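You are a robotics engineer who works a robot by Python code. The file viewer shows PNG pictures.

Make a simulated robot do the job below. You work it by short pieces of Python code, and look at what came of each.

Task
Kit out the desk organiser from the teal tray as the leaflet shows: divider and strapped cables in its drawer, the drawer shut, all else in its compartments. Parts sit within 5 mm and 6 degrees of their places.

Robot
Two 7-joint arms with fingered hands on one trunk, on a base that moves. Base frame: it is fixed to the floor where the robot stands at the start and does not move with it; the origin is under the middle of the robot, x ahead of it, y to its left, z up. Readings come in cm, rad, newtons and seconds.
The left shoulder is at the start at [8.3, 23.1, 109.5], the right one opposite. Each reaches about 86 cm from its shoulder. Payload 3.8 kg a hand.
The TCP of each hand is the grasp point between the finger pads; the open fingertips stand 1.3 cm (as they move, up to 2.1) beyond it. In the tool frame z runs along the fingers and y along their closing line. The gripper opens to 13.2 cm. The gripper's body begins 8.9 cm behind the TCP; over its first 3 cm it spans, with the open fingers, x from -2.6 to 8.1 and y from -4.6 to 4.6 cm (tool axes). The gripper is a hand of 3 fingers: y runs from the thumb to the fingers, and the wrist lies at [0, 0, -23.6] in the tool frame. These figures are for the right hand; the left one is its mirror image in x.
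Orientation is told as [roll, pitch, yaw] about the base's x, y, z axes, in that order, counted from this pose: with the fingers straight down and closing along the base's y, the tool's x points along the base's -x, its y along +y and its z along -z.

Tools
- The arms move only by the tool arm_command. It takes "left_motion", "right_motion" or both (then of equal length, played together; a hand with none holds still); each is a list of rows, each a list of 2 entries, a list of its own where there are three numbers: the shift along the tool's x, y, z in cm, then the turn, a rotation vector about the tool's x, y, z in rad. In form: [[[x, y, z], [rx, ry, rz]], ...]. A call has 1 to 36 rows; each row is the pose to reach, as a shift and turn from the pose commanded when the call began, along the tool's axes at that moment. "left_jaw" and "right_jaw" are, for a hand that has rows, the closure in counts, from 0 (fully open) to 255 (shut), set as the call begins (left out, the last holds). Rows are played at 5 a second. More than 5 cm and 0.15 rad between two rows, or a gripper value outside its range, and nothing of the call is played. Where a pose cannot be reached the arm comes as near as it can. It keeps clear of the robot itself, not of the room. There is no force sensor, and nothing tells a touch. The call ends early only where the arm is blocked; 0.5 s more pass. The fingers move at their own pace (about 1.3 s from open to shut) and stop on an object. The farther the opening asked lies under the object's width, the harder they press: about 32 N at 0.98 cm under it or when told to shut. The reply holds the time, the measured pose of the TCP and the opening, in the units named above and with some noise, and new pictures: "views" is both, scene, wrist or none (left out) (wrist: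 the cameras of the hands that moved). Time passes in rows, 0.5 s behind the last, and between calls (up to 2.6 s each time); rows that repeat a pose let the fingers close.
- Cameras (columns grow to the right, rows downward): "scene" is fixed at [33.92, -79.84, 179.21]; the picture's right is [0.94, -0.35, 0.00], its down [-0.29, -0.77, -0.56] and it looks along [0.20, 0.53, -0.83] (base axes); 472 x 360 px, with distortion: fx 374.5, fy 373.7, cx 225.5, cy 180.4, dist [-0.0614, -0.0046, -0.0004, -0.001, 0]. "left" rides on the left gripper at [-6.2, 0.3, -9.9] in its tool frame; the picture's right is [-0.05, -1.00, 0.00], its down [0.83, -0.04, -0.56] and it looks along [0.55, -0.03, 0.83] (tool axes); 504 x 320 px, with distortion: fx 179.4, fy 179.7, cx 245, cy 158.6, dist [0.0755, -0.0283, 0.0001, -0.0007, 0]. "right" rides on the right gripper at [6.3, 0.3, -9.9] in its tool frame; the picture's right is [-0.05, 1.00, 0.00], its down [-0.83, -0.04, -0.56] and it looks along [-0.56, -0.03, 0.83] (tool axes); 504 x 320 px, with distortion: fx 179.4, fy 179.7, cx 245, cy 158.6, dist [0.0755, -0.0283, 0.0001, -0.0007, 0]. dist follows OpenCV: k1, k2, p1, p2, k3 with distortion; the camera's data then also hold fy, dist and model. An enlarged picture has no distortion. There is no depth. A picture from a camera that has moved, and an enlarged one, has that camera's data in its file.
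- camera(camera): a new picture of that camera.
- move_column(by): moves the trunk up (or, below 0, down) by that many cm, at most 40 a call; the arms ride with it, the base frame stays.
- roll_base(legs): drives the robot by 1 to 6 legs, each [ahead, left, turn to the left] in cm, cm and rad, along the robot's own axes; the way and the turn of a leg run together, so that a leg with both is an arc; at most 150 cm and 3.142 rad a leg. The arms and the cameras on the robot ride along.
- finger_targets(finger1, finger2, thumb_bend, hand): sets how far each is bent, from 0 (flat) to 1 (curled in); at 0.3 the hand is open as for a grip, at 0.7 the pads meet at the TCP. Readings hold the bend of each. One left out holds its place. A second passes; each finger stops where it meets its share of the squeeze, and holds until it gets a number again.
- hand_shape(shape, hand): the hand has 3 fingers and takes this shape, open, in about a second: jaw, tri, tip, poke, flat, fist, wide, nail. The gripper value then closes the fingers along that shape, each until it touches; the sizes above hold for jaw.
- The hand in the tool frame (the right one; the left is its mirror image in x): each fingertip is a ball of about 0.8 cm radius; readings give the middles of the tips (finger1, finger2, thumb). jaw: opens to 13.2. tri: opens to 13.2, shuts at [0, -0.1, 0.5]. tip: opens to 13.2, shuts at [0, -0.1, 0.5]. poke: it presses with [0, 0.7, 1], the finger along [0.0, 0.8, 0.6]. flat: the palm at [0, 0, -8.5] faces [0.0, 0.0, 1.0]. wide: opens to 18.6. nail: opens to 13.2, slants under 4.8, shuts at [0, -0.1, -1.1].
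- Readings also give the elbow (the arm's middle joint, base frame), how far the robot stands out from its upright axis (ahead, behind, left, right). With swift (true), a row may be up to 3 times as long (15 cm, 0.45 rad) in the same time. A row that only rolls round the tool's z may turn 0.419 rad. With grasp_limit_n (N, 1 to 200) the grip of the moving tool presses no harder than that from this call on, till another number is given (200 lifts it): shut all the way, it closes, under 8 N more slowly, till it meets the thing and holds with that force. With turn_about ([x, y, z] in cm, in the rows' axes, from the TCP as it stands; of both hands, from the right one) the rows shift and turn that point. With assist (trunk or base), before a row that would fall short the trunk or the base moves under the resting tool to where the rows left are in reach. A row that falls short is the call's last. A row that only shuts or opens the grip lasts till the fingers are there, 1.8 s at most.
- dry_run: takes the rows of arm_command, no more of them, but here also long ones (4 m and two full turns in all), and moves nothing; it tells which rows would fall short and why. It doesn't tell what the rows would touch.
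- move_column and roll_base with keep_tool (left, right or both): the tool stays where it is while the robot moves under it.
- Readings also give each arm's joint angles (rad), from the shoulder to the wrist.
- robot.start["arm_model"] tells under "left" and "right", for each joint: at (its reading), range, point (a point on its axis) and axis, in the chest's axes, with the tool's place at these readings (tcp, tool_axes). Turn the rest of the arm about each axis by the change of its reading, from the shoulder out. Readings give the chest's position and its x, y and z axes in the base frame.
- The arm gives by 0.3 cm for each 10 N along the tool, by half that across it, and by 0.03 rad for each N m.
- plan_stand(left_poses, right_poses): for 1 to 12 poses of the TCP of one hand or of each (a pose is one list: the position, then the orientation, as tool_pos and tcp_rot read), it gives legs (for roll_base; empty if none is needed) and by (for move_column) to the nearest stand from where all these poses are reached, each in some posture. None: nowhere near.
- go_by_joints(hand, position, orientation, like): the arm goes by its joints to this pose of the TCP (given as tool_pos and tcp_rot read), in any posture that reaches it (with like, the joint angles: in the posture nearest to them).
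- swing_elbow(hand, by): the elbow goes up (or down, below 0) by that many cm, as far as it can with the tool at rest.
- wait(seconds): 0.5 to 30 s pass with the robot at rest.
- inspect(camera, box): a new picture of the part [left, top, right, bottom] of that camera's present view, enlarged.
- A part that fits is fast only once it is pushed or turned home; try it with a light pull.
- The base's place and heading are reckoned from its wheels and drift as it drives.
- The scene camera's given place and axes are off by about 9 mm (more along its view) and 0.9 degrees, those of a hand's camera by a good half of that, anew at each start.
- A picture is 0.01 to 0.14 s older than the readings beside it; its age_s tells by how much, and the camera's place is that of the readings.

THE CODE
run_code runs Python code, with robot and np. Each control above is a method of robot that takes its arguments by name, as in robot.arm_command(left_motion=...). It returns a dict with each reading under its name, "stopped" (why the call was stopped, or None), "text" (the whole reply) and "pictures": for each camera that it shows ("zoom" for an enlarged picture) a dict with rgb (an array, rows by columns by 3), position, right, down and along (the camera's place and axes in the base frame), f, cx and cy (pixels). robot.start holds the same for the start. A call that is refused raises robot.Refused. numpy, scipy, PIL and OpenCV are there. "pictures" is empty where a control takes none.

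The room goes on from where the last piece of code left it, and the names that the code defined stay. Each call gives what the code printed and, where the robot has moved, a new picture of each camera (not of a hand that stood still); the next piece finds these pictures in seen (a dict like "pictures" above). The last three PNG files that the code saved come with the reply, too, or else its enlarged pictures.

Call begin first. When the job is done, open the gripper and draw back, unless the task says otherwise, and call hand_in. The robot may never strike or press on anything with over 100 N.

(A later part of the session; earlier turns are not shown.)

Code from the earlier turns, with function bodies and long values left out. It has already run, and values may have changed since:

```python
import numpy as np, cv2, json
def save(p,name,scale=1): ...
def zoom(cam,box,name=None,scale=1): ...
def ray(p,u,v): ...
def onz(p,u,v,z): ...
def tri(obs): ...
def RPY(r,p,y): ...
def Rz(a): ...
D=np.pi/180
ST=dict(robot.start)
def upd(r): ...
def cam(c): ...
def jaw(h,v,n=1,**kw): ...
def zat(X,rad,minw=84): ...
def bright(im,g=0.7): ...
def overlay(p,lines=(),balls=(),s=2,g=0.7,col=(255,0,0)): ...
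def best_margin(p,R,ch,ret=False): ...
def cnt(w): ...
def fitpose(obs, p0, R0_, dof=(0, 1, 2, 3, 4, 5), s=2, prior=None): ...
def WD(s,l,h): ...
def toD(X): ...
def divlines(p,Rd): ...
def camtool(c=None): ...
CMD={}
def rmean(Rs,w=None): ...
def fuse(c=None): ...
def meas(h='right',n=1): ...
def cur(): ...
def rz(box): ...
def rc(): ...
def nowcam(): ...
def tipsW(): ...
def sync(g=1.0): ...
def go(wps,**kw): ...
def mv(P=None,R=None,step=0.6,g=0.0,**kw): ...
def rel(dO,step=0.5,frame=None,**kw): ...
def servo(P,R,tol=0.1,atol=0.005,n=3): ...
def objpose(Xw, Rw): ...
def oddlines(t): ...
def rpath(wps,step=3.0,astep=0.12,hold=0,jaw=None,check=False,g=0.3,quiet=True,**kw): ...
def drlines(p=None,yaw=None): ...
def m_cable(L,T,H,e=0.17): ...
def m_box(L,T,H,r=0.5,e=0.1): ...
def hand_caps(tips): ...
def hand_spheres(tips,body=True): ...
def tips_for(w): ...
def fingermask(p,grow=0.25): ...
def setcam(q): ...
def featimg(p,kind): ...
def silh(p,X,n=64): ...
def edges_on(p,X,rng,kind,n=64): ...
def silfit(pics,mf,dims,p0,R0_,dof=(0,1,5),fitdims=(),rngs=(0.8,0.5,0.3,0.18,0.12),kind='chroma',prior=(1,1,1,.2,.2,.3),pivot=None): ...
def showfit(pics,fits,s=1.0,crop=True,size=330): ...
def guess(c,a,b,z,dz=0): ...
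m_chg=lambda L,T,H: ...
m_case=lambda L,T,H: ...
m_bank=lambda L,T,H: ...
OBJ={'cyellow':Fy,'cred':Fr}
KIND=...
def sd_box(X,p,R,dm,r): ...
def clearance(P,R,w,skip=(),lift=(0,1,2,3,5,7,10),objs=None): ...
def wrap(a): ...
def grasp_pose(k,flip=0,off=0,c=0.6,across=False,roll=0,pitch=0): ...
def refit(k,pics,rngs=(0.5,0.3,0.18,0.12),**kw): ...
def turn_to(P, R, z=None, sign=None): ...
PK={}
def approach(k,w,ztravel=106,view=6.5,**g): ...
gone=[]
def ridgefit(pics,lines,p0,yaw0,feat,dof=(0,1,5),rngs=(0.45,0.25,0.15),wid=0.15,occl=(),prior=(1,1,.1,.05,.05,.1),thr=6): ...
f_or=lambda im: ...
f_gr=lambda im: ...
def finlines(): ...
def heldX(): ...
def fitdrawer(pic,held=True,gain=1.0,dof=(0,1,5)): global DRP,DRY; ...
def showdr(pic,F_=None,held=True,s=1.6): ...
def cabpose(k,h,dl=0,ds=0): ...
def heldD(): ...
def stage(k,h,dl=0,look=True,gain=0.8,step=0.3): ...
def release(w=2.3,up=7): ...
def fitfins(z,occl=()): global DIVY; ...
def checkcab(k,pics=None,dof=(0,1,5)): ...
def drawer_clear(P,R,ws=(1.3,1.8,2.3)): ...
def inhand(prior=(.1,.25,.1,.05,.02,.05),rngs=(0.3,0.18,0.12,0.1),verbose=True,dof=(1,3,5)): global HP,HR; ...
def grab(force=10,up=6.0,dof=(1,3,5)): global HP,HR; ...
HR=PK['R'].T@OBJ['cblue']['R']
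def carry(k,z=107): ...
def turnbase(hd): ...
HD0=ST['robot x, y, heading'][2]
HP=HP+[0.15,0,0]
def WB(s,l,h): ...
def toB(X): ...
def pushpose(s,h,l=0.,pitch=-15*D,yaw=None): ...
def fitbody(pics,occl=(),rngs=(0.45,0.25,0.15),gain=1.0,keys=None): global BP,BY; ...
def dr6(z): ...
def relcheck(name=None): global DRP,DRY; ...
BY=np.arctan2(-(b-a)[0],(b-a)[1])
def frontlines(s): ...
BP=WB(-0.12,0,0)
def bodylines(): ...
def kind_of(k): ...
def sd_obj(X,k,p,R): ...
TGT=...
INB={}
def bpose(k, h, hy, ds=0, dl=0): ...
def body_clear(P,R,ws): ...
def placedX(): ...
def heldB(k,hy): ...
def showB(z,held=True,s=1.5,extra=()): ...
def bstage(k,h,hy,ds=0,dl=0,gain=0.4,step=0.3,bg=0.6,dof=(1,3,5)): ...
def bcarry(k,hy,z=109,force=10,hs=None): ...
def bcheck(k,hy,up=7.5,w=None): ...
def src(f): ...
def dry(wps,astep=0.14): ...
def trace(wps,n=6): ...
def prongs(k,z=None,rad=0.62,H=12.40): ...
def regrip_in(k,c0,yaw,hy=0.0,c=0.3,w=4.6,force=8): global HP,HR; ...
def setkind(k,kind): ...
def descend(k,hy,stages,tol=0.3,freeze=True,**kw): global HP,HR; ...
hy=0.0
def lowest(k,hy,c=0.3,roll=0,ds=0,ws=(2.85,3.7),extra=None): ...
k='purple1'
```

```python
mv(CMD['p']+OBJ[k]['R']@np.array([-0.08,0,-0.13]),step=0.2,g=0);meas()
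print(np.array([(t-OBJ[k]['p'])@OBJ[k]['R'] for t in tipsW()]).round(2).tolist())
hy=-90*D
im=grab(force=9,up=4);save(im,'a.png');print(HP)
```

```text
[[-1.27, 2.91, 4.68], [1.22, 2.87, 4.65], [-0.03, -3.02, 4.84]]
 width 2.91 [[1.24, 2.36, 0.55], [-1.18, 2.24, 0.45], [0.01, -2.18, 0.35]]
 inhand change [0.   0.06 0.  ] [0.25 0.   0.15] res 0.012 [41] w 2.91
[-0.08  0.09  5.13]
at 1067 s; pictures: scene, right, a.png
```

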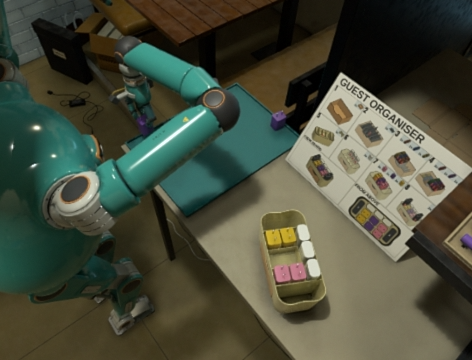

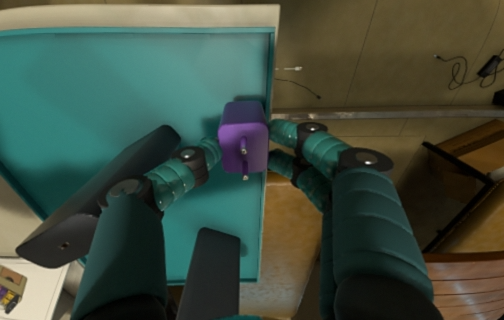

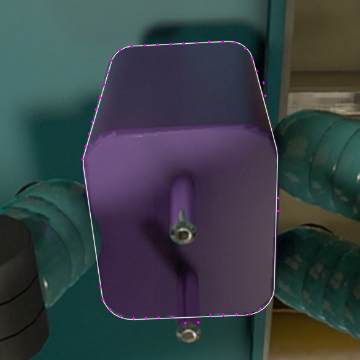

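```python
z0=rz([190,85,300,190]);upd(robot.wait(seconds=4));z1=rz([190,85,300,190])
g0=cv2.cvtColor(z0['rgb'],cv2.COLOR_RGB2GRAY).astype(np.float32);g1=cv2.cvtColor(z1['rgb'],cv2.COLOR_RGB2GRAY).astype(np.float32)
print(g0.shape,ST['right_fingertips'])
h_,w_=g0.shape;sl=(slice(int(h_*.2),int(h_*.9)),slice(int(w_*.35),int(w_*.62)))
print(cv2.phaseCorrelate(g0[sl],g1[sl],cv2.createHanningWindow(g0[sl].shape[::-1],cv2.CV_32F)))
save(np.hstack([z0['rgb'],z1['rgb']]),'a.png')
```

```text
(319, 504) [[1.24, 2.36, 0.55], [-1.18, 2.24, 0.45], [0.01, -2.18, 0.35]]
((-0.007534226962675916, 0.4771701106852362), 0.9129007707996133)
at 1071 s; pictures: scene, a.png
```

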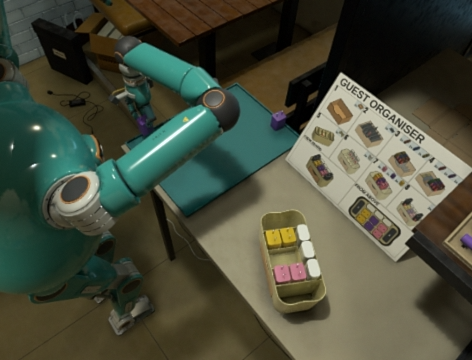

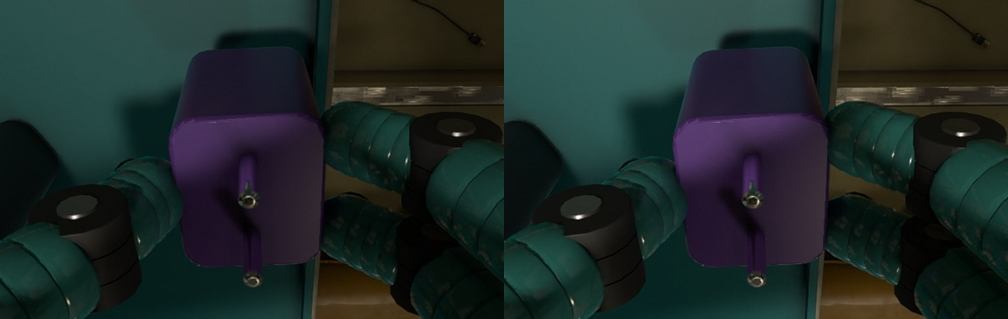

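```python
def bcarry2(k,hy,z=109,h=13.5):
    mv(np.r_[CMD['p'][:2],z],step=2,g=0.3)
    P,R=bpose(k,h,hy);turn_to(P,R,z=max(z,P[2]));meas()
print([(h_,body_clear(*bpose(k,h_,hy),(2.9,3.8))) for h_ in (6.1,6.2,6.3,6.4,6.6)])
bcarry2(k,hy)
descend(k,hy,((12.6,0.5),(11.2,0.4)),freeze=False)
save(showB(PK['zd']),'b.png')
```

```text
[(6.1, (-0.07, 'rim')), (6.2, (0.03, 'rim')), (6.3, (0.13, 'rim')), (6.4, (0.23, 'rim')), (6.6, (0.42, 'rim'))]
 h=12.6: held [ 0.    0.01 12.63] rot [-0.1  0.  -0.4] | body d [0.04 0.  ] 0.15 [9] | inhand 0.01 -0.3 -0.5 [41] w 2.9
 h=11.2: held [ 0.13  0.23 11.21] rot [-0.1  0.1 -0.5] | body d [0.02 0.  ] 0.1 [9] | inhand -0.0 -0.1 0.0 [41] w 2.9
at 1081 s; pictures: scene, right, b.png
```

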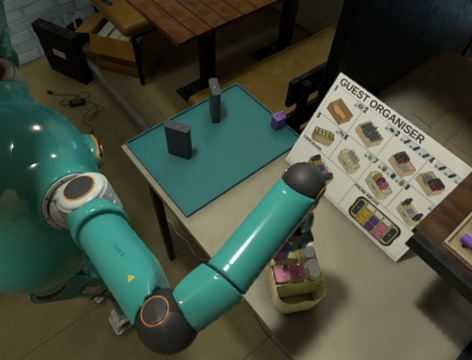

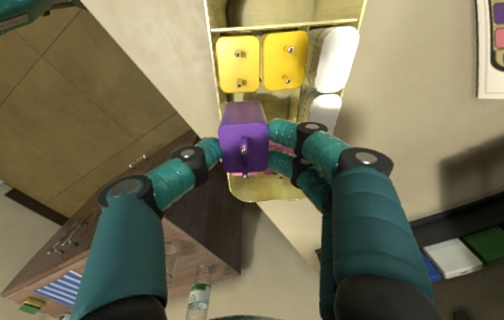

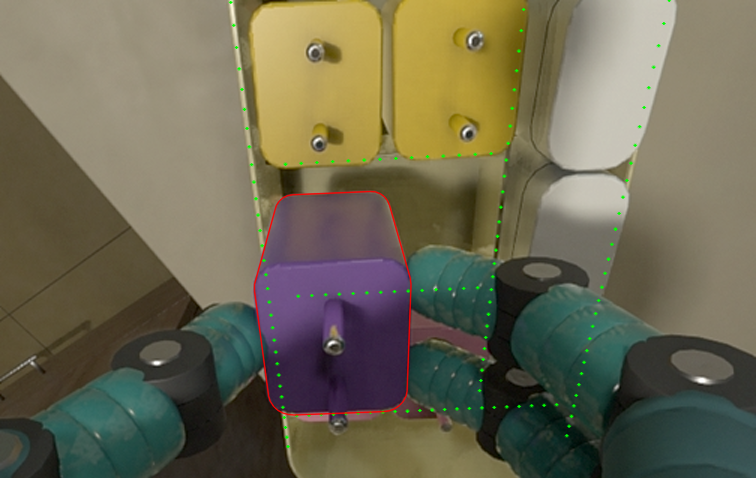

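```python
c,z,uvs=prongs('yellow1',rad=0.45);c,z,uvs=prongs('yellow2',rad=0.45)
ok=descend(k,hy,((10.9,0.2),),bg=0)
save(showB(PK['zd']),'b.png')
```

```text
yellow1 ds,dl [-0.04 -0.02] gap 1.91 yaw -0.8 r [np.float64(0.17), np.float64(0.19)]
yellow2 ds,dl [-0.01  0.04] gap 1.89 yaw 0.4 r [np.float64(0.19), np.float64(0.22)]
 h=10.9: held [ 0.13 -0.06 10.97] rot [-0.   0.1 -0. ] | body d [0.08 0.  ] 0.02 [9] | inhand 0.0 0.0 -0.0 [41] w 2.9
    frozen [ 0.13 -0.06 10.97] [-0.   0.1 -0. ]
at 1082 s; pictures: scene, right, b.png
```

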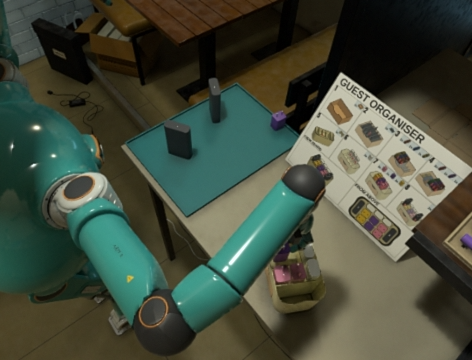

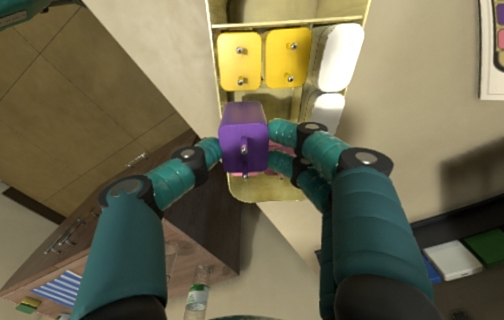

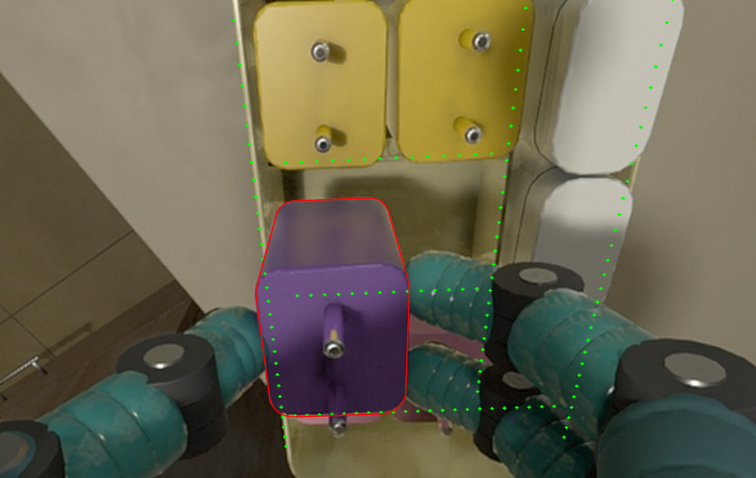

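```python
if descend(k,hy,((10.0,0.3),(9.0,0.3),(8.1,0.25),(7.0,0.3),(6.3,0.25)),bg=0):
    def bcheck2(k,hy,up=7.5,w=None):
        T_=KIND[kind_of(k)][1][1];release(w or T_+0.6,up);jaw('right',cnt(8));meas();mf,dm,kd=KIND[kind_of(k)];s,l,f=TGT[k]
        z=zat(WB(s*0.5,l*0.6,9),7.5);X0_=WB(s,l,f)+mf(*dm)@Rz(BY+hy).T
        INB[k]=dict(p=(s,l,f),yaw=hy);PK['zc']=z
        top=X0_[X0_[:,2]>X0_[:,2].max()-0.15];return showB(z,held=False,extra=[top])
    save(bcheck2(k,hy),'c.png');c,z,uvs=prongs(k,rad=0.5);c,z,uvs=prongs('yellow1',rad=0.45)
else: save(showB(PK['zd']),'b.png')
```

```text
h=10.0: held [-0.08  0.09  9.95] rot [-0.1  0.1  0.4] | body d [-0.06 -0.  ] 0.04 [20] | inhand 0.01 -0.0 0.4 [42] w 2.9
    frozen [-0.09  0.09  9.95] [-0.1  0.1  0. ]
 h=9.0: held [-0.07 -0.02  9.06] rot [-0.   0.1  0.6] | body d [-0.05 -0.  ] 0.09 [20] | inhand 0.01 -0.0 0.6 [40] w 2.9
    frozen [-0.08 -0.02  9.06] [-0.   0.1  0. ]
 h=8.1: held [-0.06  0.01  8.01] rot [-0.1  0.1  0.7] | body d [-0.  0.] 0.05 [8] | inhand 0.01 0.0 0.7 [40] w 2.9
    frozen [-0.07  0.01  8.01] [-0.1  0.1  0. ]
 h=7.0: held [ 0.05 -0.01  7.06] rot [-0.  -0.   0.6] | body d [-0.01  0.  ] -0.16 [8] | inhand 0.0 0.2 0.6 [29] w 2.9
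    frozen [ 0.03 -0.01  7.06] [-0.   0.1  0. ]
 h=6.3: held [ 0.1  -0.06  6.36] rot [-0. -1.  1.] | body d [-0.03  0.  ] -0.05 [10] | inhand -0.05 1.1 0.9 [30] w 2.85
    frozen [ 0.06 -0.06  6.35] [-0.   0.1  0.1]
purple1 ds,dl [ 0.07 -0.03] gap 1.9 yaw 0.0 r [np.float64(0.2), np.float64(0.21)]
yellow1 ds,dl [-0.03 -0.09] gap 1.91 yaw -0.8 r [np.float64(0.17), np.float64(0.19)]
at 1096 s; pictures: scene, right, c.png
```

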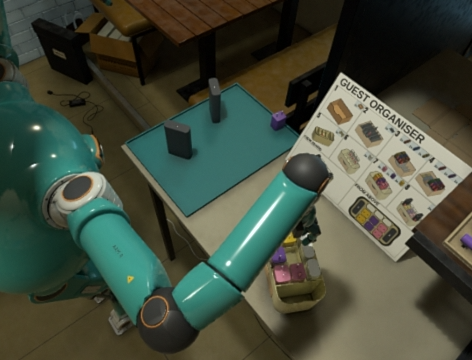

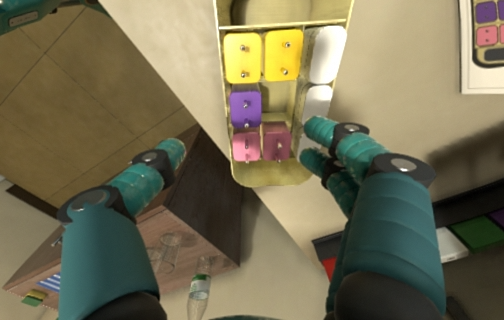

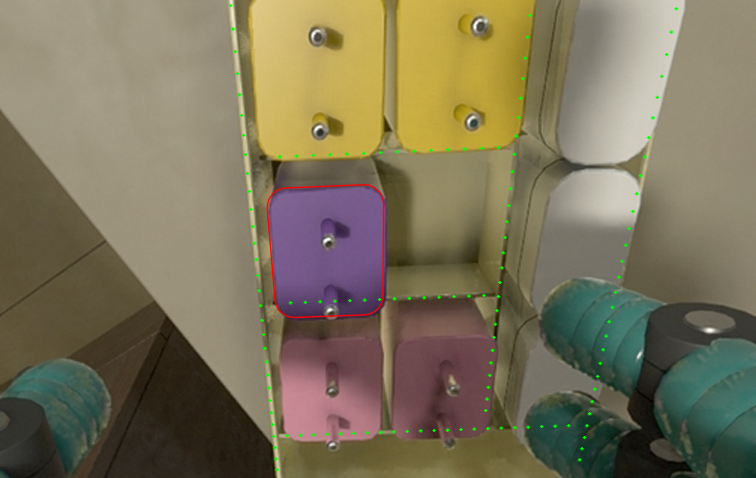

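```python
INB['purple1']['p']=(-3.25,0,5.68)
go([(np.r_[CMD['p'][:2],109],None)])
sc=seen['scene'];o,d=ray(sc,341,73);b0=onz(sc,286,162,87.92);n=np.array([13,-40,0.]);n/=np.linalg.norm(n)
t=((b0-o)@n)/(d@n);print(b0,o+t*d)
k='purple2';P,R=grasp_pose(k,c=0.35)
print(dry([(np.r_[66,-20,109.],RPY(0,0,-20*D)),(np.r_[P[:2],105],R),(P,R)]))
print(dry([(np.r_[66,-20,109.],RPY(0,0,-20*D)),(np.r_[72,-8,103.],R),(P+[0,0,6.5],R),(P,R)]))
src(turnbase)
```

```text
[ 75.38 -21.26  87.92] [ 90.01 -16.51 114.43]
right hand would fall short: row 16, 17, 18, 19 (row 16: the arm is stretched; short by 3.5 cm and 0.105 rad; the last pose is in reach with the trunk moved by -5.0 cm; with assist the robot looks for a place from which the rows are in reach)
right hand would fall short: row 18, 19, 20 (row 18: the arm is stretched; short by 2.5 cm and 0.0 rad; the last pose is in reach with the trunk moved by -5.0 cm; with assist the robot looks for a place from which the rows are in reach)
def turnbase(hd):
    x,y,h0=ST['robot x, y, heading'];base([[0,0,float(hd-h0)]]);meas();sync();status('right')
at 1096 s; pictures: scene, right
```

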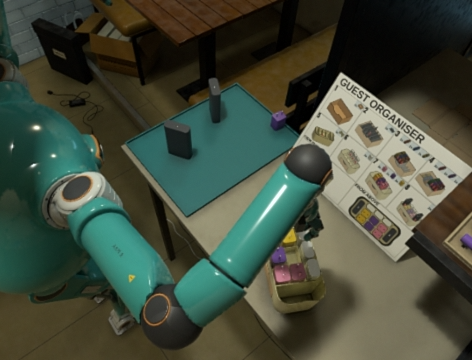

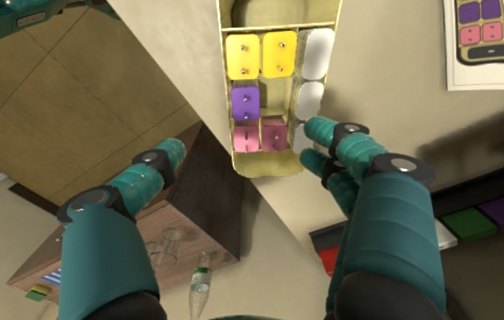

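```python
turn_to(np.array([58,-28,109.]),RPY(0,0,0),z=109)
turnbase(36*D)
P,R=grasp_pose(k,c=0.35)
print(dry([(np.r_[P[:2],105],R),(P,R)]))
```

```text
[] None [6.78, -14.81, 0.631]
right p [ 59.48 -13.65 108.99] rpy [ 0.11 -0.06 15.3 ] w 7.81 q [ 2.13  1.57 -1.27  1.87  1.99 -1.81 -0.37] elb [ 53.98 -41.6  124.23] t 1101.7
every row is in reach
at 1102 s; pictures: scene, right, left
```

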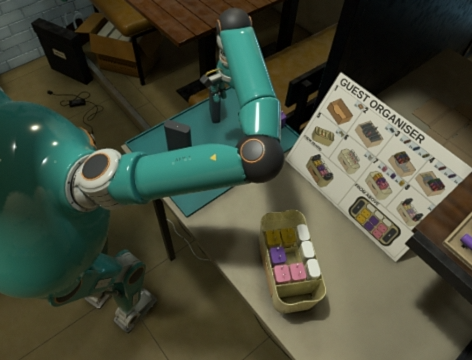

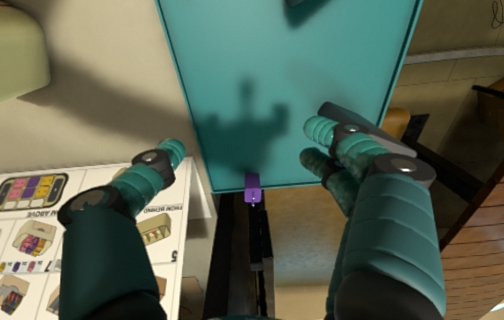

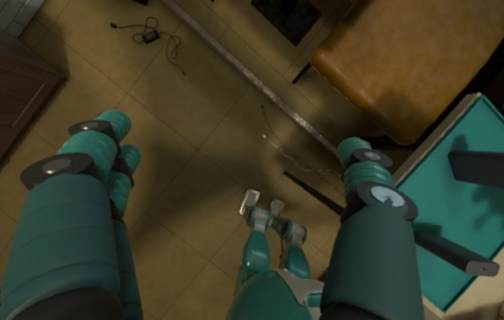

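```python
meas();za=rz([170,150,400,320]);zb=zoom('scene',[220,0,400,180],'zb.png',1)
save(bright(za['rgb'],0.5),'a.png',1.6)
print(type(zb))
save(bright(zb['rgb'],0.5),'b.png',1.6)
```

```text
<class 'dict'>
at 1102 s; pictures: scene, zb.png, a.png, b.png
```

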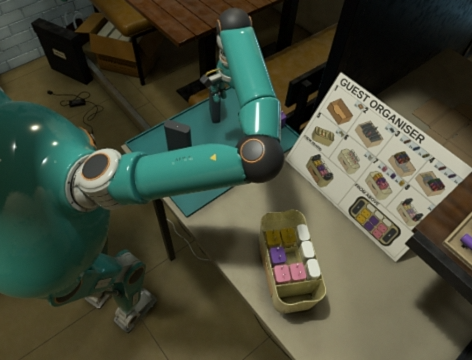

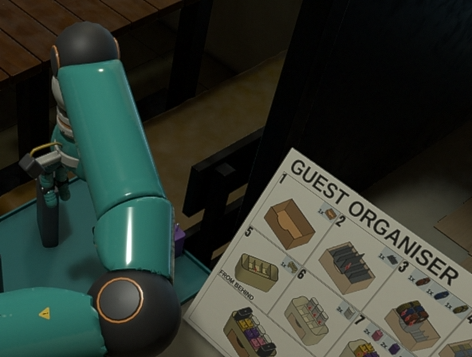

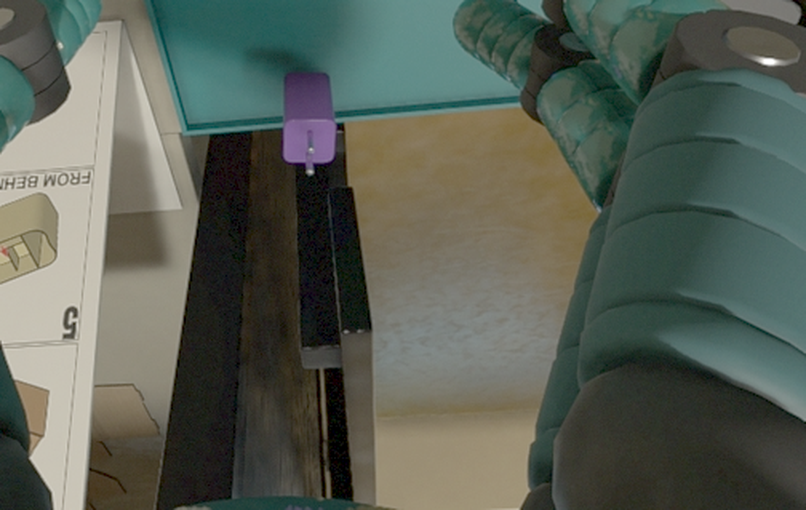

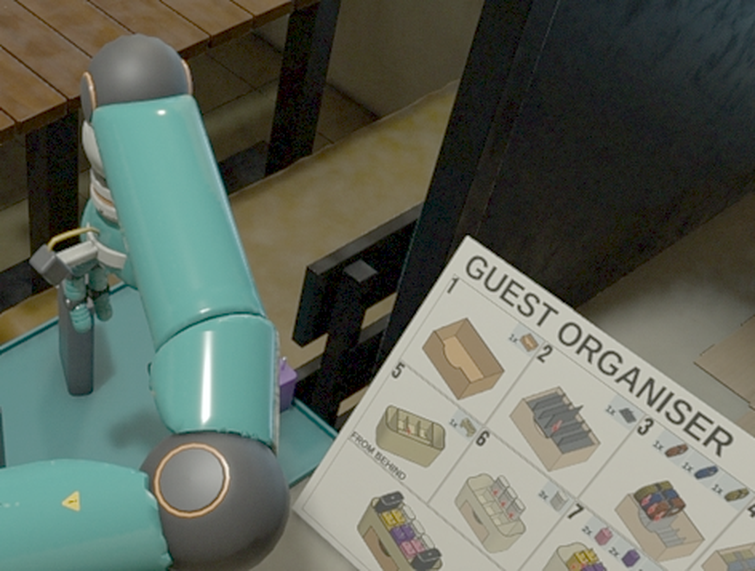

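```python
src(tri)
def tri2(p1,uv1,p2,uv2):
    o1,d1=ray(p1,*uv1);o2,d2=ray(p2,*uv2);t=np.linalg.lstsq(np.c_[d1,-d2],o2-o1,rcond=None)[0];return (o1+t[0]*d1+o2+t[1]*d2)/2,np.linalg.norm(o1+t[0]*d1-o2-t[1]*d2)
print(tri2(za,(371/1.6,332/1.6),zb,(306/1.6,268/1.6)))
# the tall screen's near vertical edge: intersect the two azimuths
def azline(p,a,b):
    o,d1=ray(p,*a);_,d2=ray(p,*b);n=np.cross(d1,d2);return n/np.linalg.norm(n),o
n1,o1=azline(za,(248/1.6,140/1.6),(233/1.6,495/1.6));n2,o2=azline(zb,(485/1.6,0),(385/1.6,330/1.6))
for z_ in (95,110,130): print(z_,np.linalg.solve(np.array([n1,n2,[0,0,1]]),[n1@o1,n2@o2,z_]))
```

```text
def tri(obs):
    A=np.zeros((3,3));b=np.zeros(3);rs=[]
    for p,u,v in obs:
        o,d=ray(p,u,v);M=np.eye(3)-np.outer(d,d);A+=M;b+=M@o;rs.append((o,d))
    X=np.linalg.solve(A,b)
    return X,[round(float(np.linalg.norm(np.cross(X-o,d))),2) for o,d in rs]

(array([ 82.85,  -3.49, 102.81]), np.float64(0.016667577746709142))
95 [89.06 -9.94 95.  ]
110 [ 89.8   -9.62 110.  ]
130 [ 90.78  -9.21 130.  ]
at 1102 s; pictures: none, as the robot has not moved
```

```python
print(tri2(za,(352/1.6,187/1.6),zb,(293/1.6,343/1.6)))
jaw('right',cnt(5))
go([(np.array([71,-9.8,106.]),R)]);meas()
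zc=zat(np.array([82,-5,97.]),9)
save(overlay(zc,[np.array([[82.85,-3.49,102.81],[82.85,-3.49,93]]),np.array([[89.06,-9.94,95],[89.8,-9.62,110]])],s=1.6,g=0.5),'a.png')
```

```text
(array([83.  , -3.38, 92.57]), np.float64(0.06551760730220577))
at 1105 s; pictures: scene, right, a.png
```

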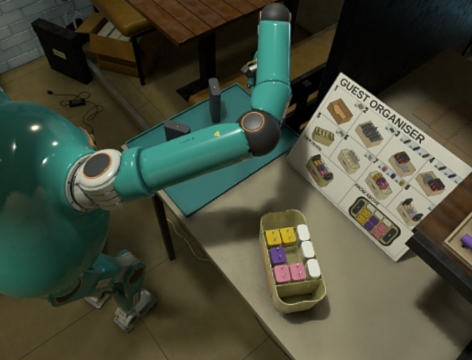

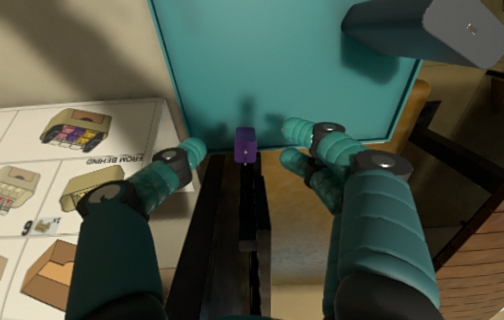

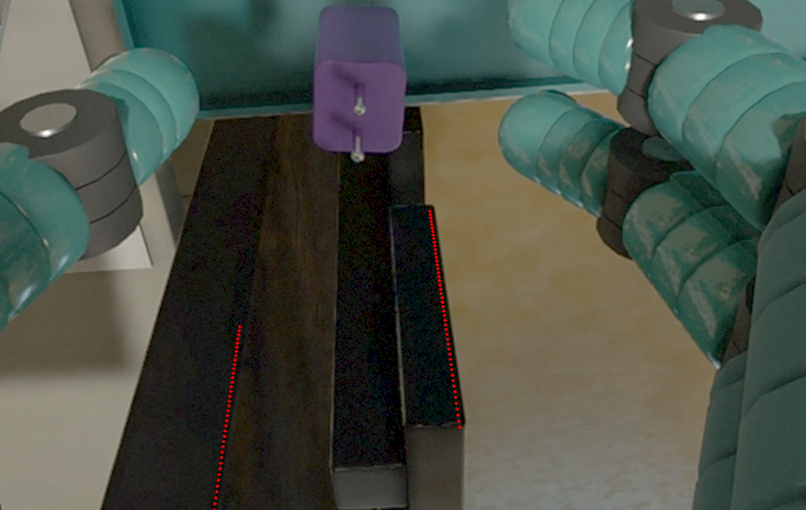

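```python
save(approach(k,4.3,106,flip=0,c=0.35),'a.png')
```

```text
refit purple2 d [-0.23 -0.23  0.  ] dyaw -4.7 res 0.022 [64] 
 refit purple2 d [0.01 0.02 0.  ] dyaw -0.3 res 0.021 [64, 63] 
 clearance (12.23, 'bank2')
servo err [ 0.01 -0.12 -0.01] 0.31 n 1
 at grasp err [-0.17  0.12  0.19]
servo err [-0.11  0.11  0.13] 0.52 n 1
 tips in object [[-1.13, 2.81, 4.5], [1.26, 2.88, 4.52], [0.04, -3.25, 4.66]]
at 1117 s; pictures: scene, right, a.png
```

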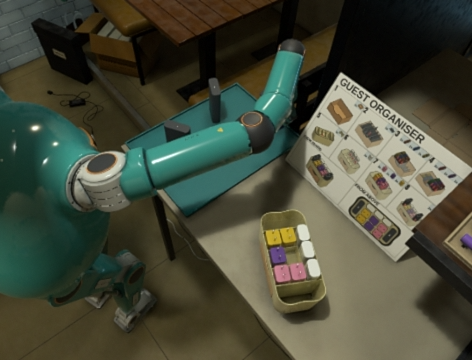

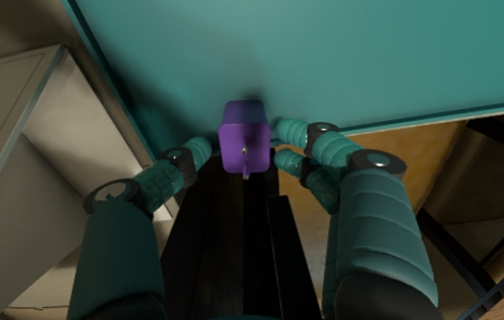

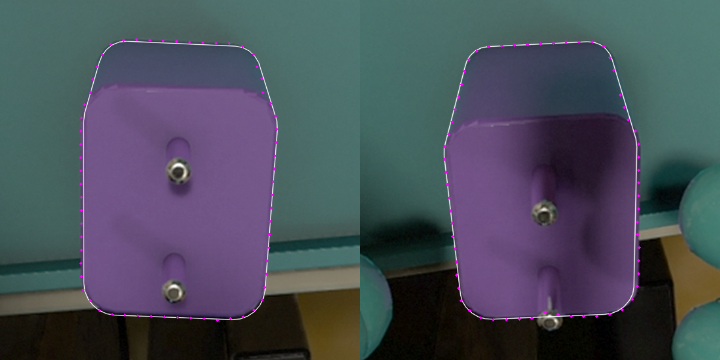

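```python
mv(CMD['p']+OBJ[k]['R']@np.array([-0.03,0.08,0.12]),step=0.2,g=0);meas()
print(np.array([(t-OBJ[k]['p'])@OBJ[k]['R'] for t in tipsW()]).round(2).tolist())
im=grab(force=9,up=4);save(im,'a.png');print(HP)
```

```text
[[-1.12, 2.9, 4.78], [1.27, 2.97, 4.8], [0.06, -3.17, 4.94]]
 width 2.89 [[1.19, 2.34, 0.45], [-1.27, 2.38, 0.51], [-0.08, -2.22, 0.43]]
 inhand change [0.   0.03 0.  ] [-0.19  0.    0.31] res 0.022 [40] w 2.89
[0.07 0.02 5.28]
at 1123 s; pictures: scene, right, a.png
```

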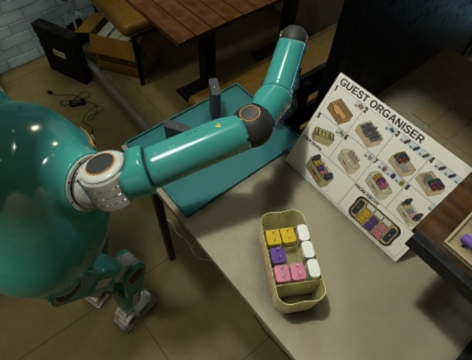

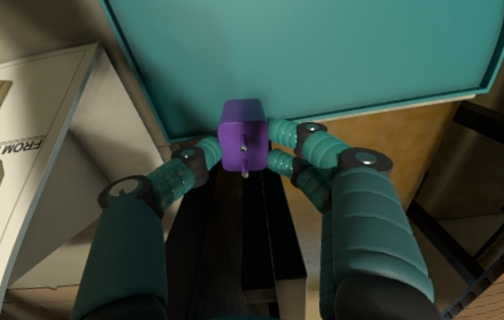

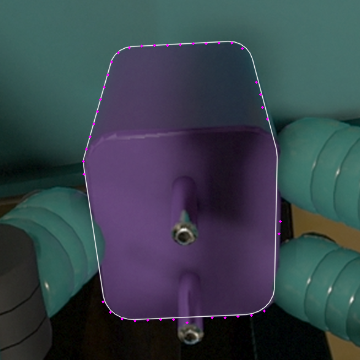

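```python
P,R=objpose(np.array([62,-12.5,88.35]),Rz(OBJ[k]['yaw']))
go([(P+[0,0,2.5],R,1.2)]);meas();sync(0.6)
mv(P+[0,0,0.6],R,step=0.5);meas();sync(0.6);mv(P+[0,0,0.08],R,step=0.25);Pm,Rm=meas()
p=Pm+Rm@HP;Ro=Rm@HR;print(p);y=np.arctan2(Ro[1,0],Ro[0,0])
release(4.4,7)
OBJ[k]=dict(OBJ[k],p=np.r_[p[:2],88.35],R=Rz(y),yaw=y);gone.remove(k)
go([(np.r_[CMD['p'][:2],109],None),(np.array([59.5,-13.6,109]),RPY(0,0,15*D))])
turnbase(HD0)
```

```text
[ 61.93 -12.52  88.42]
[] None [6.81, -14.77, 0.371]
right p [ 58.05 -27.24 108.97] rpy [-0.23 -0.23  0.06] w 4.4 q [ 2.07  1.56 -1.2   1.87  1.98 -1.83 -0.34] elb [ 46.09 -52.92 123.64] t 1136.8
at 1137 s; pictures: scene, right, left
```

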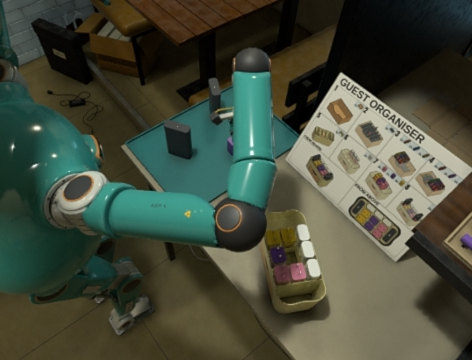

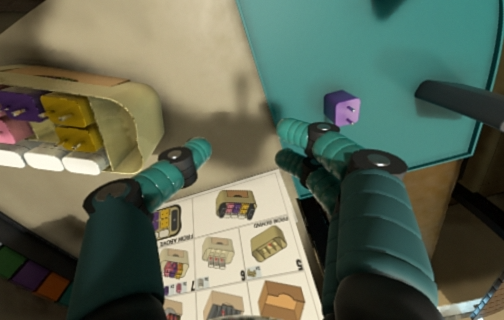

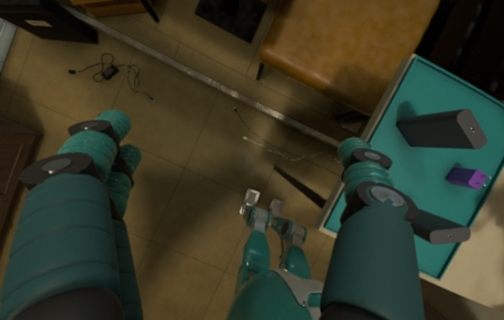

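```python
save(approach(k,4.3,109,flip=0,c=0.4),'a.png')
```

```text
refit purple2 d [-0.01  0.08  0.  ] dyaw -0.2 res 0.018 [61] 
 refit purple2 d [0.04 0.02 0.  ] dyaw -0.2 res 0.032 [60, 64] 
 clearance (5.96, 'bank1')
servo err [ 0.07  0.08 -0.06] 0.25 n 0
 at grasp err [ 0.07  0.   -0.04]
 tips in object [[-1.18, 2.85, 4.47], [1.22, 2.99, 4.41], [0.07, -3.02, 4.63]]
at 1146 s; pictures: scene, right, a.png
```

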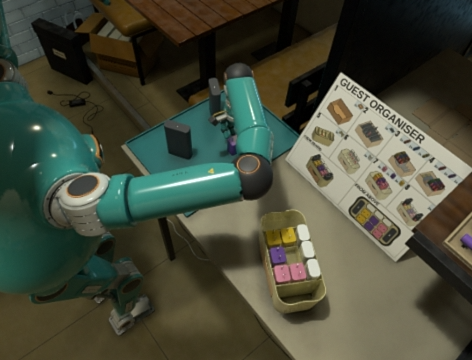

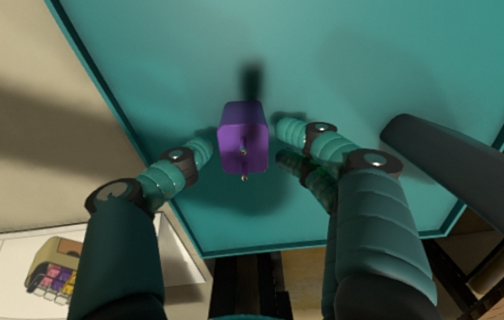

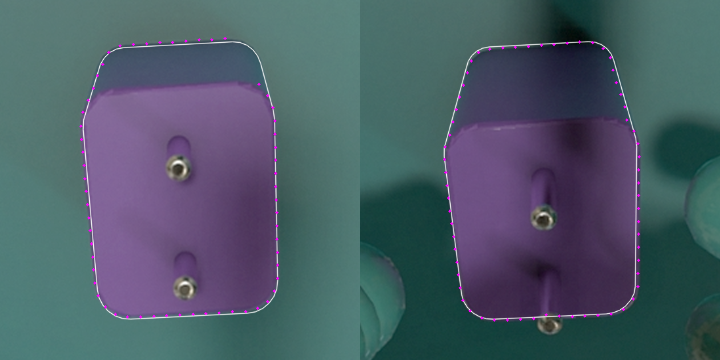

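```python
P,R=grasp_pose(k,c=0.3,roll=2.5*D)
sync(0.5);servo(P,R,tol=0.08,n=3);meas()
T_=np.array([(t-OBJ[k]['p'])@OBJ[k]['R'] for t in tipsW()]);print(T_.round(2).tolist())
if T_[:,2].max()<4.8:
    im=grab(force=9,up=4);save(im,'a.png');print(HP,ST['right_fingertips'])
    hy=-90*D;print([(h_,body_clear(*bpose(k,h_,hy),(2.9,3.8))) for h_ in (7.4,7.5,7.6,7.7,7.8,7.9,8.0)])
```

```text
servo err [ 0.02 -0.05  0.04] 0.16 n 2
[[-1.24, 2.92, 4.72], [1.16, 3.06, 4.65], [0.0, -2.96, 4.62]]
 width 2.68 [[1.16, 2.23, 0.46], [-1.17, 2.22, 0.53], [-0.05, -2.32, 0.43]]
 inhand change [ 0.   -0.02  0.  ] [0.99 0.   0.31] res 0.018 [41] w 2.68
[ 0.   -0.15  5.18] [[1.16, 2.23, 0.46], [-1.17, 2.22, 0.53], [-0.05, -2.32, 0.43]]
[(7.4, (-0.09, 'caseA')), (7.5, (0.01, 'caseA')), (7.6, (0.07, 'purple1')), (7.7, (0.1, 'purple1')), (7.8, (0.14, 'purple1')), (7.9, (0.16, 'purple1')), (8.0, (0.18, 'purple1'))]
at 1153 s; pictures: scene, right, a.png
```

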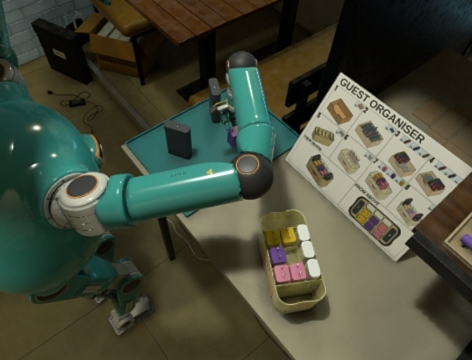

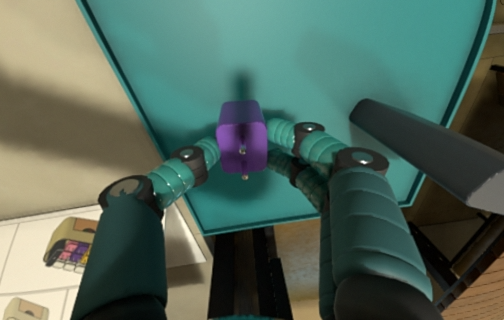

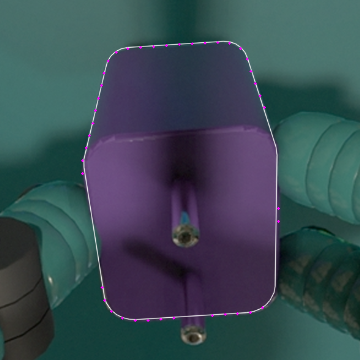

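```python
bcarry2(k,hy,h=14.0)
descend(k,hy,((13.0,0.5),),freeze=False,bg=0)
c1,z,uvs=prongs('yellow1',rad=0.5);c2,z,uvs=prongs('yellow2',rad=0.5)
save(showB(PK['zd']),'b.png')
```

```text
h=13.0: held [-0.07  0.08 12.97] rot [-0.   0.5  1. ] | body d [-0.05 -0.  ] 0.04 [7] | inhand 0.04 -0.4 1.0 [32] w 2.72
yellow1 ds,dl [-0.14 -0.09] gap 1.92 yaw -1.7 r [np.float64(0.17), np.float64(0.19)]
yellow2 ds,dl [-0.11 -0.03] gap 1.9 yaw 0.6 r [np.float64(0.17), np.float64(0.2)]
at 1161 s; pictures: scene, right, b.png
```

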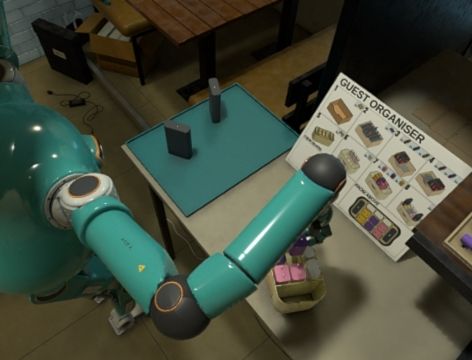

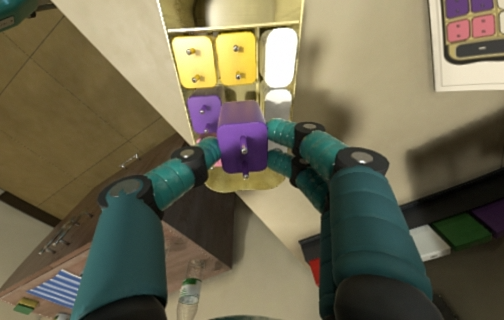

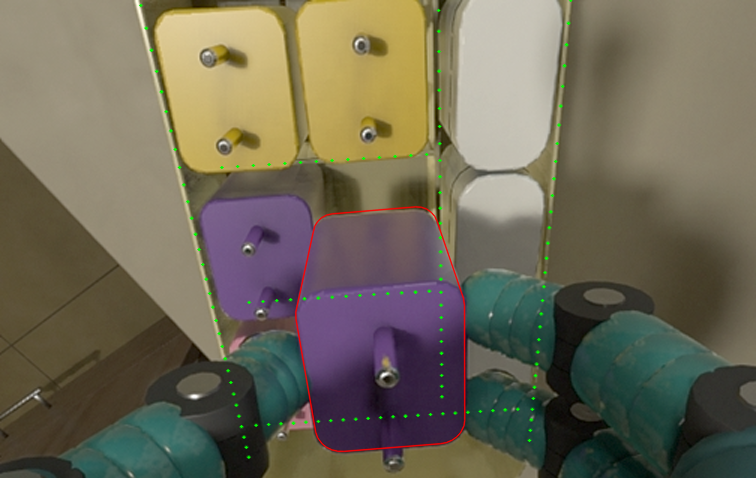

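```python
REF={'yellow1':(-0.01,-0.07),'yellow2':(0.0,-0.01)}
def reg(g=0.5,ks=('yellow1','yellow2')):
    global BP
    ds=[]
    for k_ in ks:
        c,z,uvs=prongs(k_,rad=0.45)
        if c is not None: ds.append(c[:2]-np.array(TGT[k_][:2])-REF[k_])
    d=np.mean(ds,0);print('  body shift',d.round(2))
    if np.abs(d).max()<0.35: BP=BP+g*(Rz(BY)@np.r_[d,0])
BP=BP+Rz(BY)@np.array([-0.08,-0.01,0])
for st in ((11.9,0.4),(11.1,0.25)):
    ok=descend(k,hy,(st,),freeze=True,bg=0);reg();print(heldB(k,hy))
save(showB(PK['zd']),'b.png')
```

```text
h=11.9: held [-0.    0.11 11.9 ] rot [ 0.3 -0.  -0.1] | body d [0.21 0.  ] 0.77 [11] | inhand 0.0 0.1 -0.0 [34] w 2.72
    frozen [-0.01  0.11 11.9 ] [ 0.3  0.  -0.1]
yellow1 ds,dl [ 0.04 -0.06] gap 1.91 yaw -1.1 r [np.float64(0.18), np.float64(0.2)]
yellow2 ds,dl [ 0.07 -0.02] gap 1.92 yaw 0.6 r [np.float64(0.18), np.float64(0.2)]
  body shift [0.06 0.  ]
(array([-0.04,  0.11, 11.9 ]), array([ 0.3 ,  0.01, -0.1 ]))
 h=11.1: held [ 0.09  0.04 10.92] rot [-0.1  0.2 -0.1] | body d [ 0.14 -0.  ] 0.02 [7] | inhand 0.01 -0.1 -0.1 [36] w 2.72
    frozen [ 0.09  0.04 10.92] [-0.1  0.1  0.1]
yellow1 ds,dl [0.03 0.  ] gap 1.91 yaw -1.7 r [np.float64(0.18), np.float64(0.2)]
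yellow2 ds,dl [0.05 0.06] gap 1.9 yaw 1.1 r [np.float64(0.18), np.float64(0.2)]
  body shift [0.04 0.07]
(array([ 0.07,  0.  , 10.92]), array([-0.11,  0.12,  0.06]))
at 1164 s; pictures: scene, right, b.png
```

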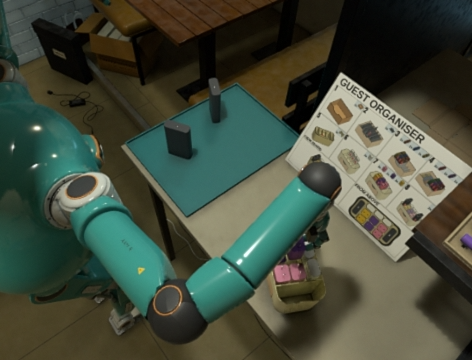

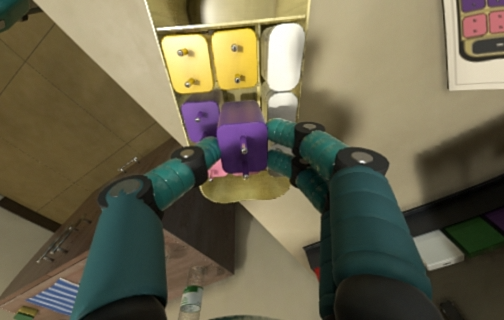

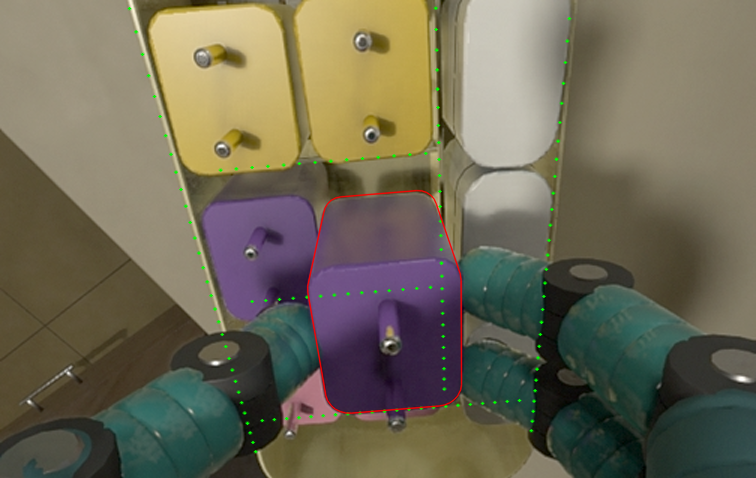

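```python
for st in ((10.2,0.25),(9.3,0.3),(8.5,0.25),(7.8,0.2)):
    ok=descend(k,hy,(st,),freeze=True,bg=0);reg(0.3);print(heldB(k,hy))
    if not ok: break
c,z,uvs=prongs('purple1',rad=0.45)
save(showB(PK['zd']),'b.png')
```

```text
h=10.2: held [ 0.12 -0.11 10.2 ] rot [-0.1  0.2 -0.1] | body d [ 0.14 -0.  ] -0.06 [5] | inhand 0.01 -0.1 -0.1 [39] w 2.72
    frozen [ 0.11 -0.11 10.2 ] [-0.1  0.1  0. ]
yellow1 ds,dl [-0.   -0.16] gap 1.9 yaw -0.9 r [np.float64(0.18), np.float64(0.2)]
yellow2 ds,dl [ 0.02 -0.1 ] gap 1.91 yaw 1.1 r [np.float64(0.17), np.float64(0.2)]
  body shift [ 0.02 -0.09]
(array([ 0.11, -0.08, 10.2 ]), array([-0.11,  0.07,  0.05]))
 h=9.3: held [-0.14 -0.03  9.31] rot [-0.1  0.6 -0.1] | body d [-0.05 -0.  ] 0.2 [6] | inhand 0.01 -0.5 -0.1 [40] w 2.72
    frozen [-0.11 -0.03  9.31] [-0.1  0.1  0.1]
yellow1 ds,dl [-0.15 -0.13] gap 1.9 yaw -1.1 r [np.float64(0.17), np.float64(0.2)]
yellow2 ds,dl [-0.11 -0.07] gap 1.91 yaw 1.0 r [np.float64(0.17), np.float64(0.2)]
  body shift [-0.13 -0.06]
(array([-0.07, -0.01,  9.31]), array([-0.11,  0.11,  0.05]))
 h=8.5: held [-0.05  0.06  8.42] rot [-0.1  0.6 -0.3] | body d [ 0.1 -0. ] -0.05 [4] | inhand 0.01 -0.5 -0.4 [39] w 2.72
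    frozen [-0.02  0.06  8.42] [-0.1  0.1  0. ]
yellow1 ds,dl [-0.01 -0.03] gap 1.9 yaw -0.8 r [np.float64(0.17), np.float64(0.21)]
yellow2 ds,dl [0.02 0.02] gap 1.91 yaw 0.8 r [np.float64(0.17), np.float64(0.2)]
  body shift [0.01 0.04]
(array([-0.02,  0.05,  8.42]), array([-0.14,  0.08,  0.03]))
 h=7.8: held [-0.02  0.06  7.78] rot [ 0.3  0.2 -0.2] | body d [ 0.08 -0.  ] -0.07 [5] | inhand -0.0 -0.1 -0.1 [39] w 2.74
    frozen [-0.01  0.06  7.78] [ 0.3  0.  -0. ]
yellow1 ds,dl [-0.01 -0.08] gap 1.91 yaw -1.0 r [np.float64(0.17), np.float64(0.2)]
yellow2 ds,dl [ 0.01 -0.03] gap 1.91 yaw 0.9 r [np.float64(0.17), np.float64(0.2)]
  body shift [ 0.01 -0.01]
(array([-0.01,  0.06,  7.78]), array([ 0.33,  0.03, -0.04]))
purple1 ds,dl [0.23 0.16] gap 1.69 yaw 7.0 r [np.float64(0.06), np.float64(0.27)]
at 1170 s; pictures: scene, right, b.png
```

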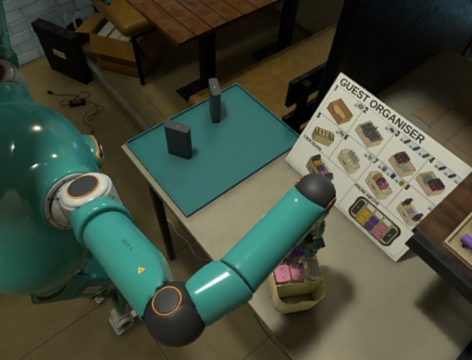

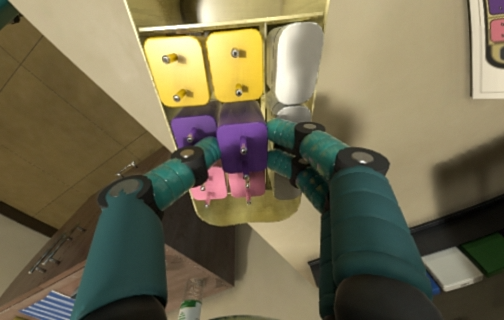

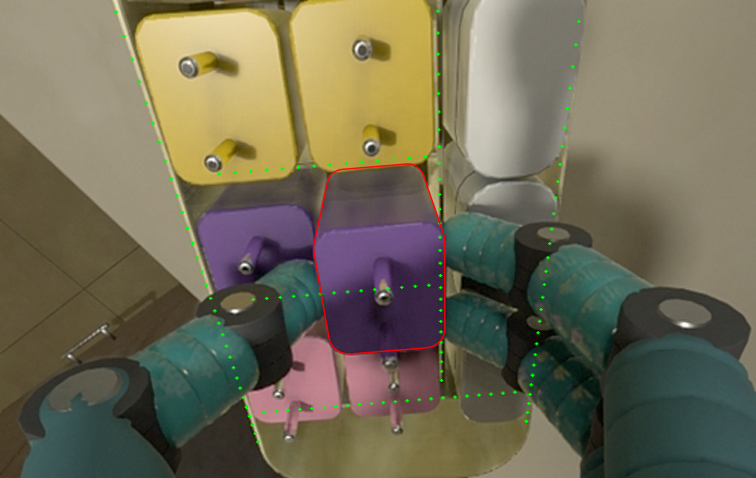

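```python
mv(CMD['p']+[0,0,-0.15],step=0.15,g=0);meas();print(heldB(k,hy))
save(bcheck2(k,hy,w=3.6),'c.png')
for k_ in ('purple2','purple1','yellow1','yellow2','pink1','pink2'): c,z,uvs=prongs(k_,rad=0.45)
```

```text
(array([0.01, 0.06, 7.58]), array([ 0.33,  0.04, -0.01]))
purple2 ds,dl [ 0.14 -0.21] gap 1.91 yaw -0.5 r [np.float64(0.2), np.float64(0.2)]
purple1 ds,dl [ 0.17 -0.  ] gap 1.9 yaw 0.8 r [np.float64(0.18), np.float64(0.21)]
yellow1 ds,dl [ 0.1 -0.1] gap 1.92 yaw -1.0 r [np.float64(0.17), np.float64(0.19)]
yellow2 ds,dl [ 0.15 -0.04] gap 1.91 yaw 1.1 r [np.float64(0.18), np.float64(0.2)]
pink1 ds,dl [0.19 0.07] gap 1.93 yaw 0.1 r [np.float64(0.16), np.float64(0.16)]
pink2 ds,dl [0.14 0.15] gap 1.94 yaw -1.1 r [np.float64(0.16), np.float64(0.15)]
at 1177 s; pictures: scene, right, c.png
```

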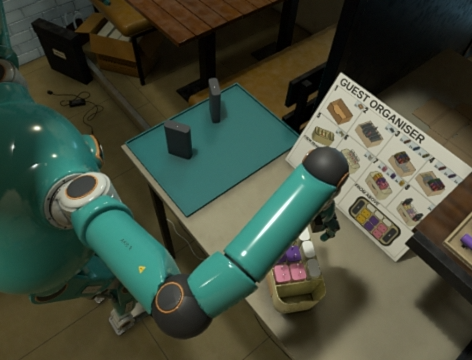

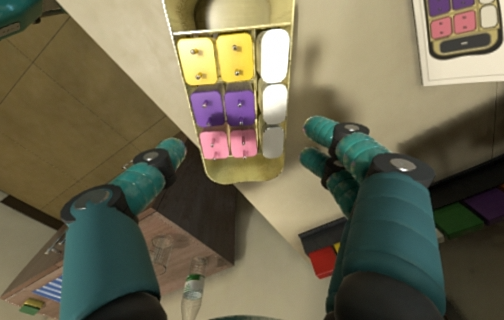

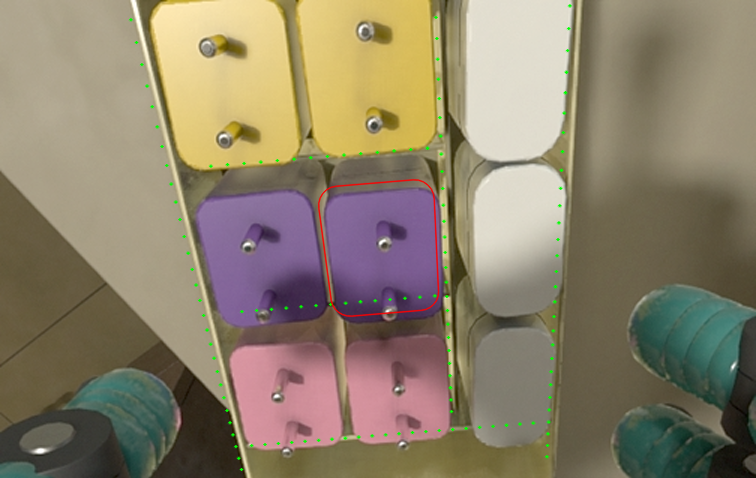

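```python
INB['purple2']['p']=(0.2,-0.18,5.68)
turn_to(np.array([63,-38,110.]),RPY(0,0,10*D),z=110);meas()
p=cam('right') if False else robot.camera(camera='right')['pictures']['right']
save(p['rgb'],'a.png',1.5)
```

```text
at 1182 s; pictures: scene, right, a.png
```

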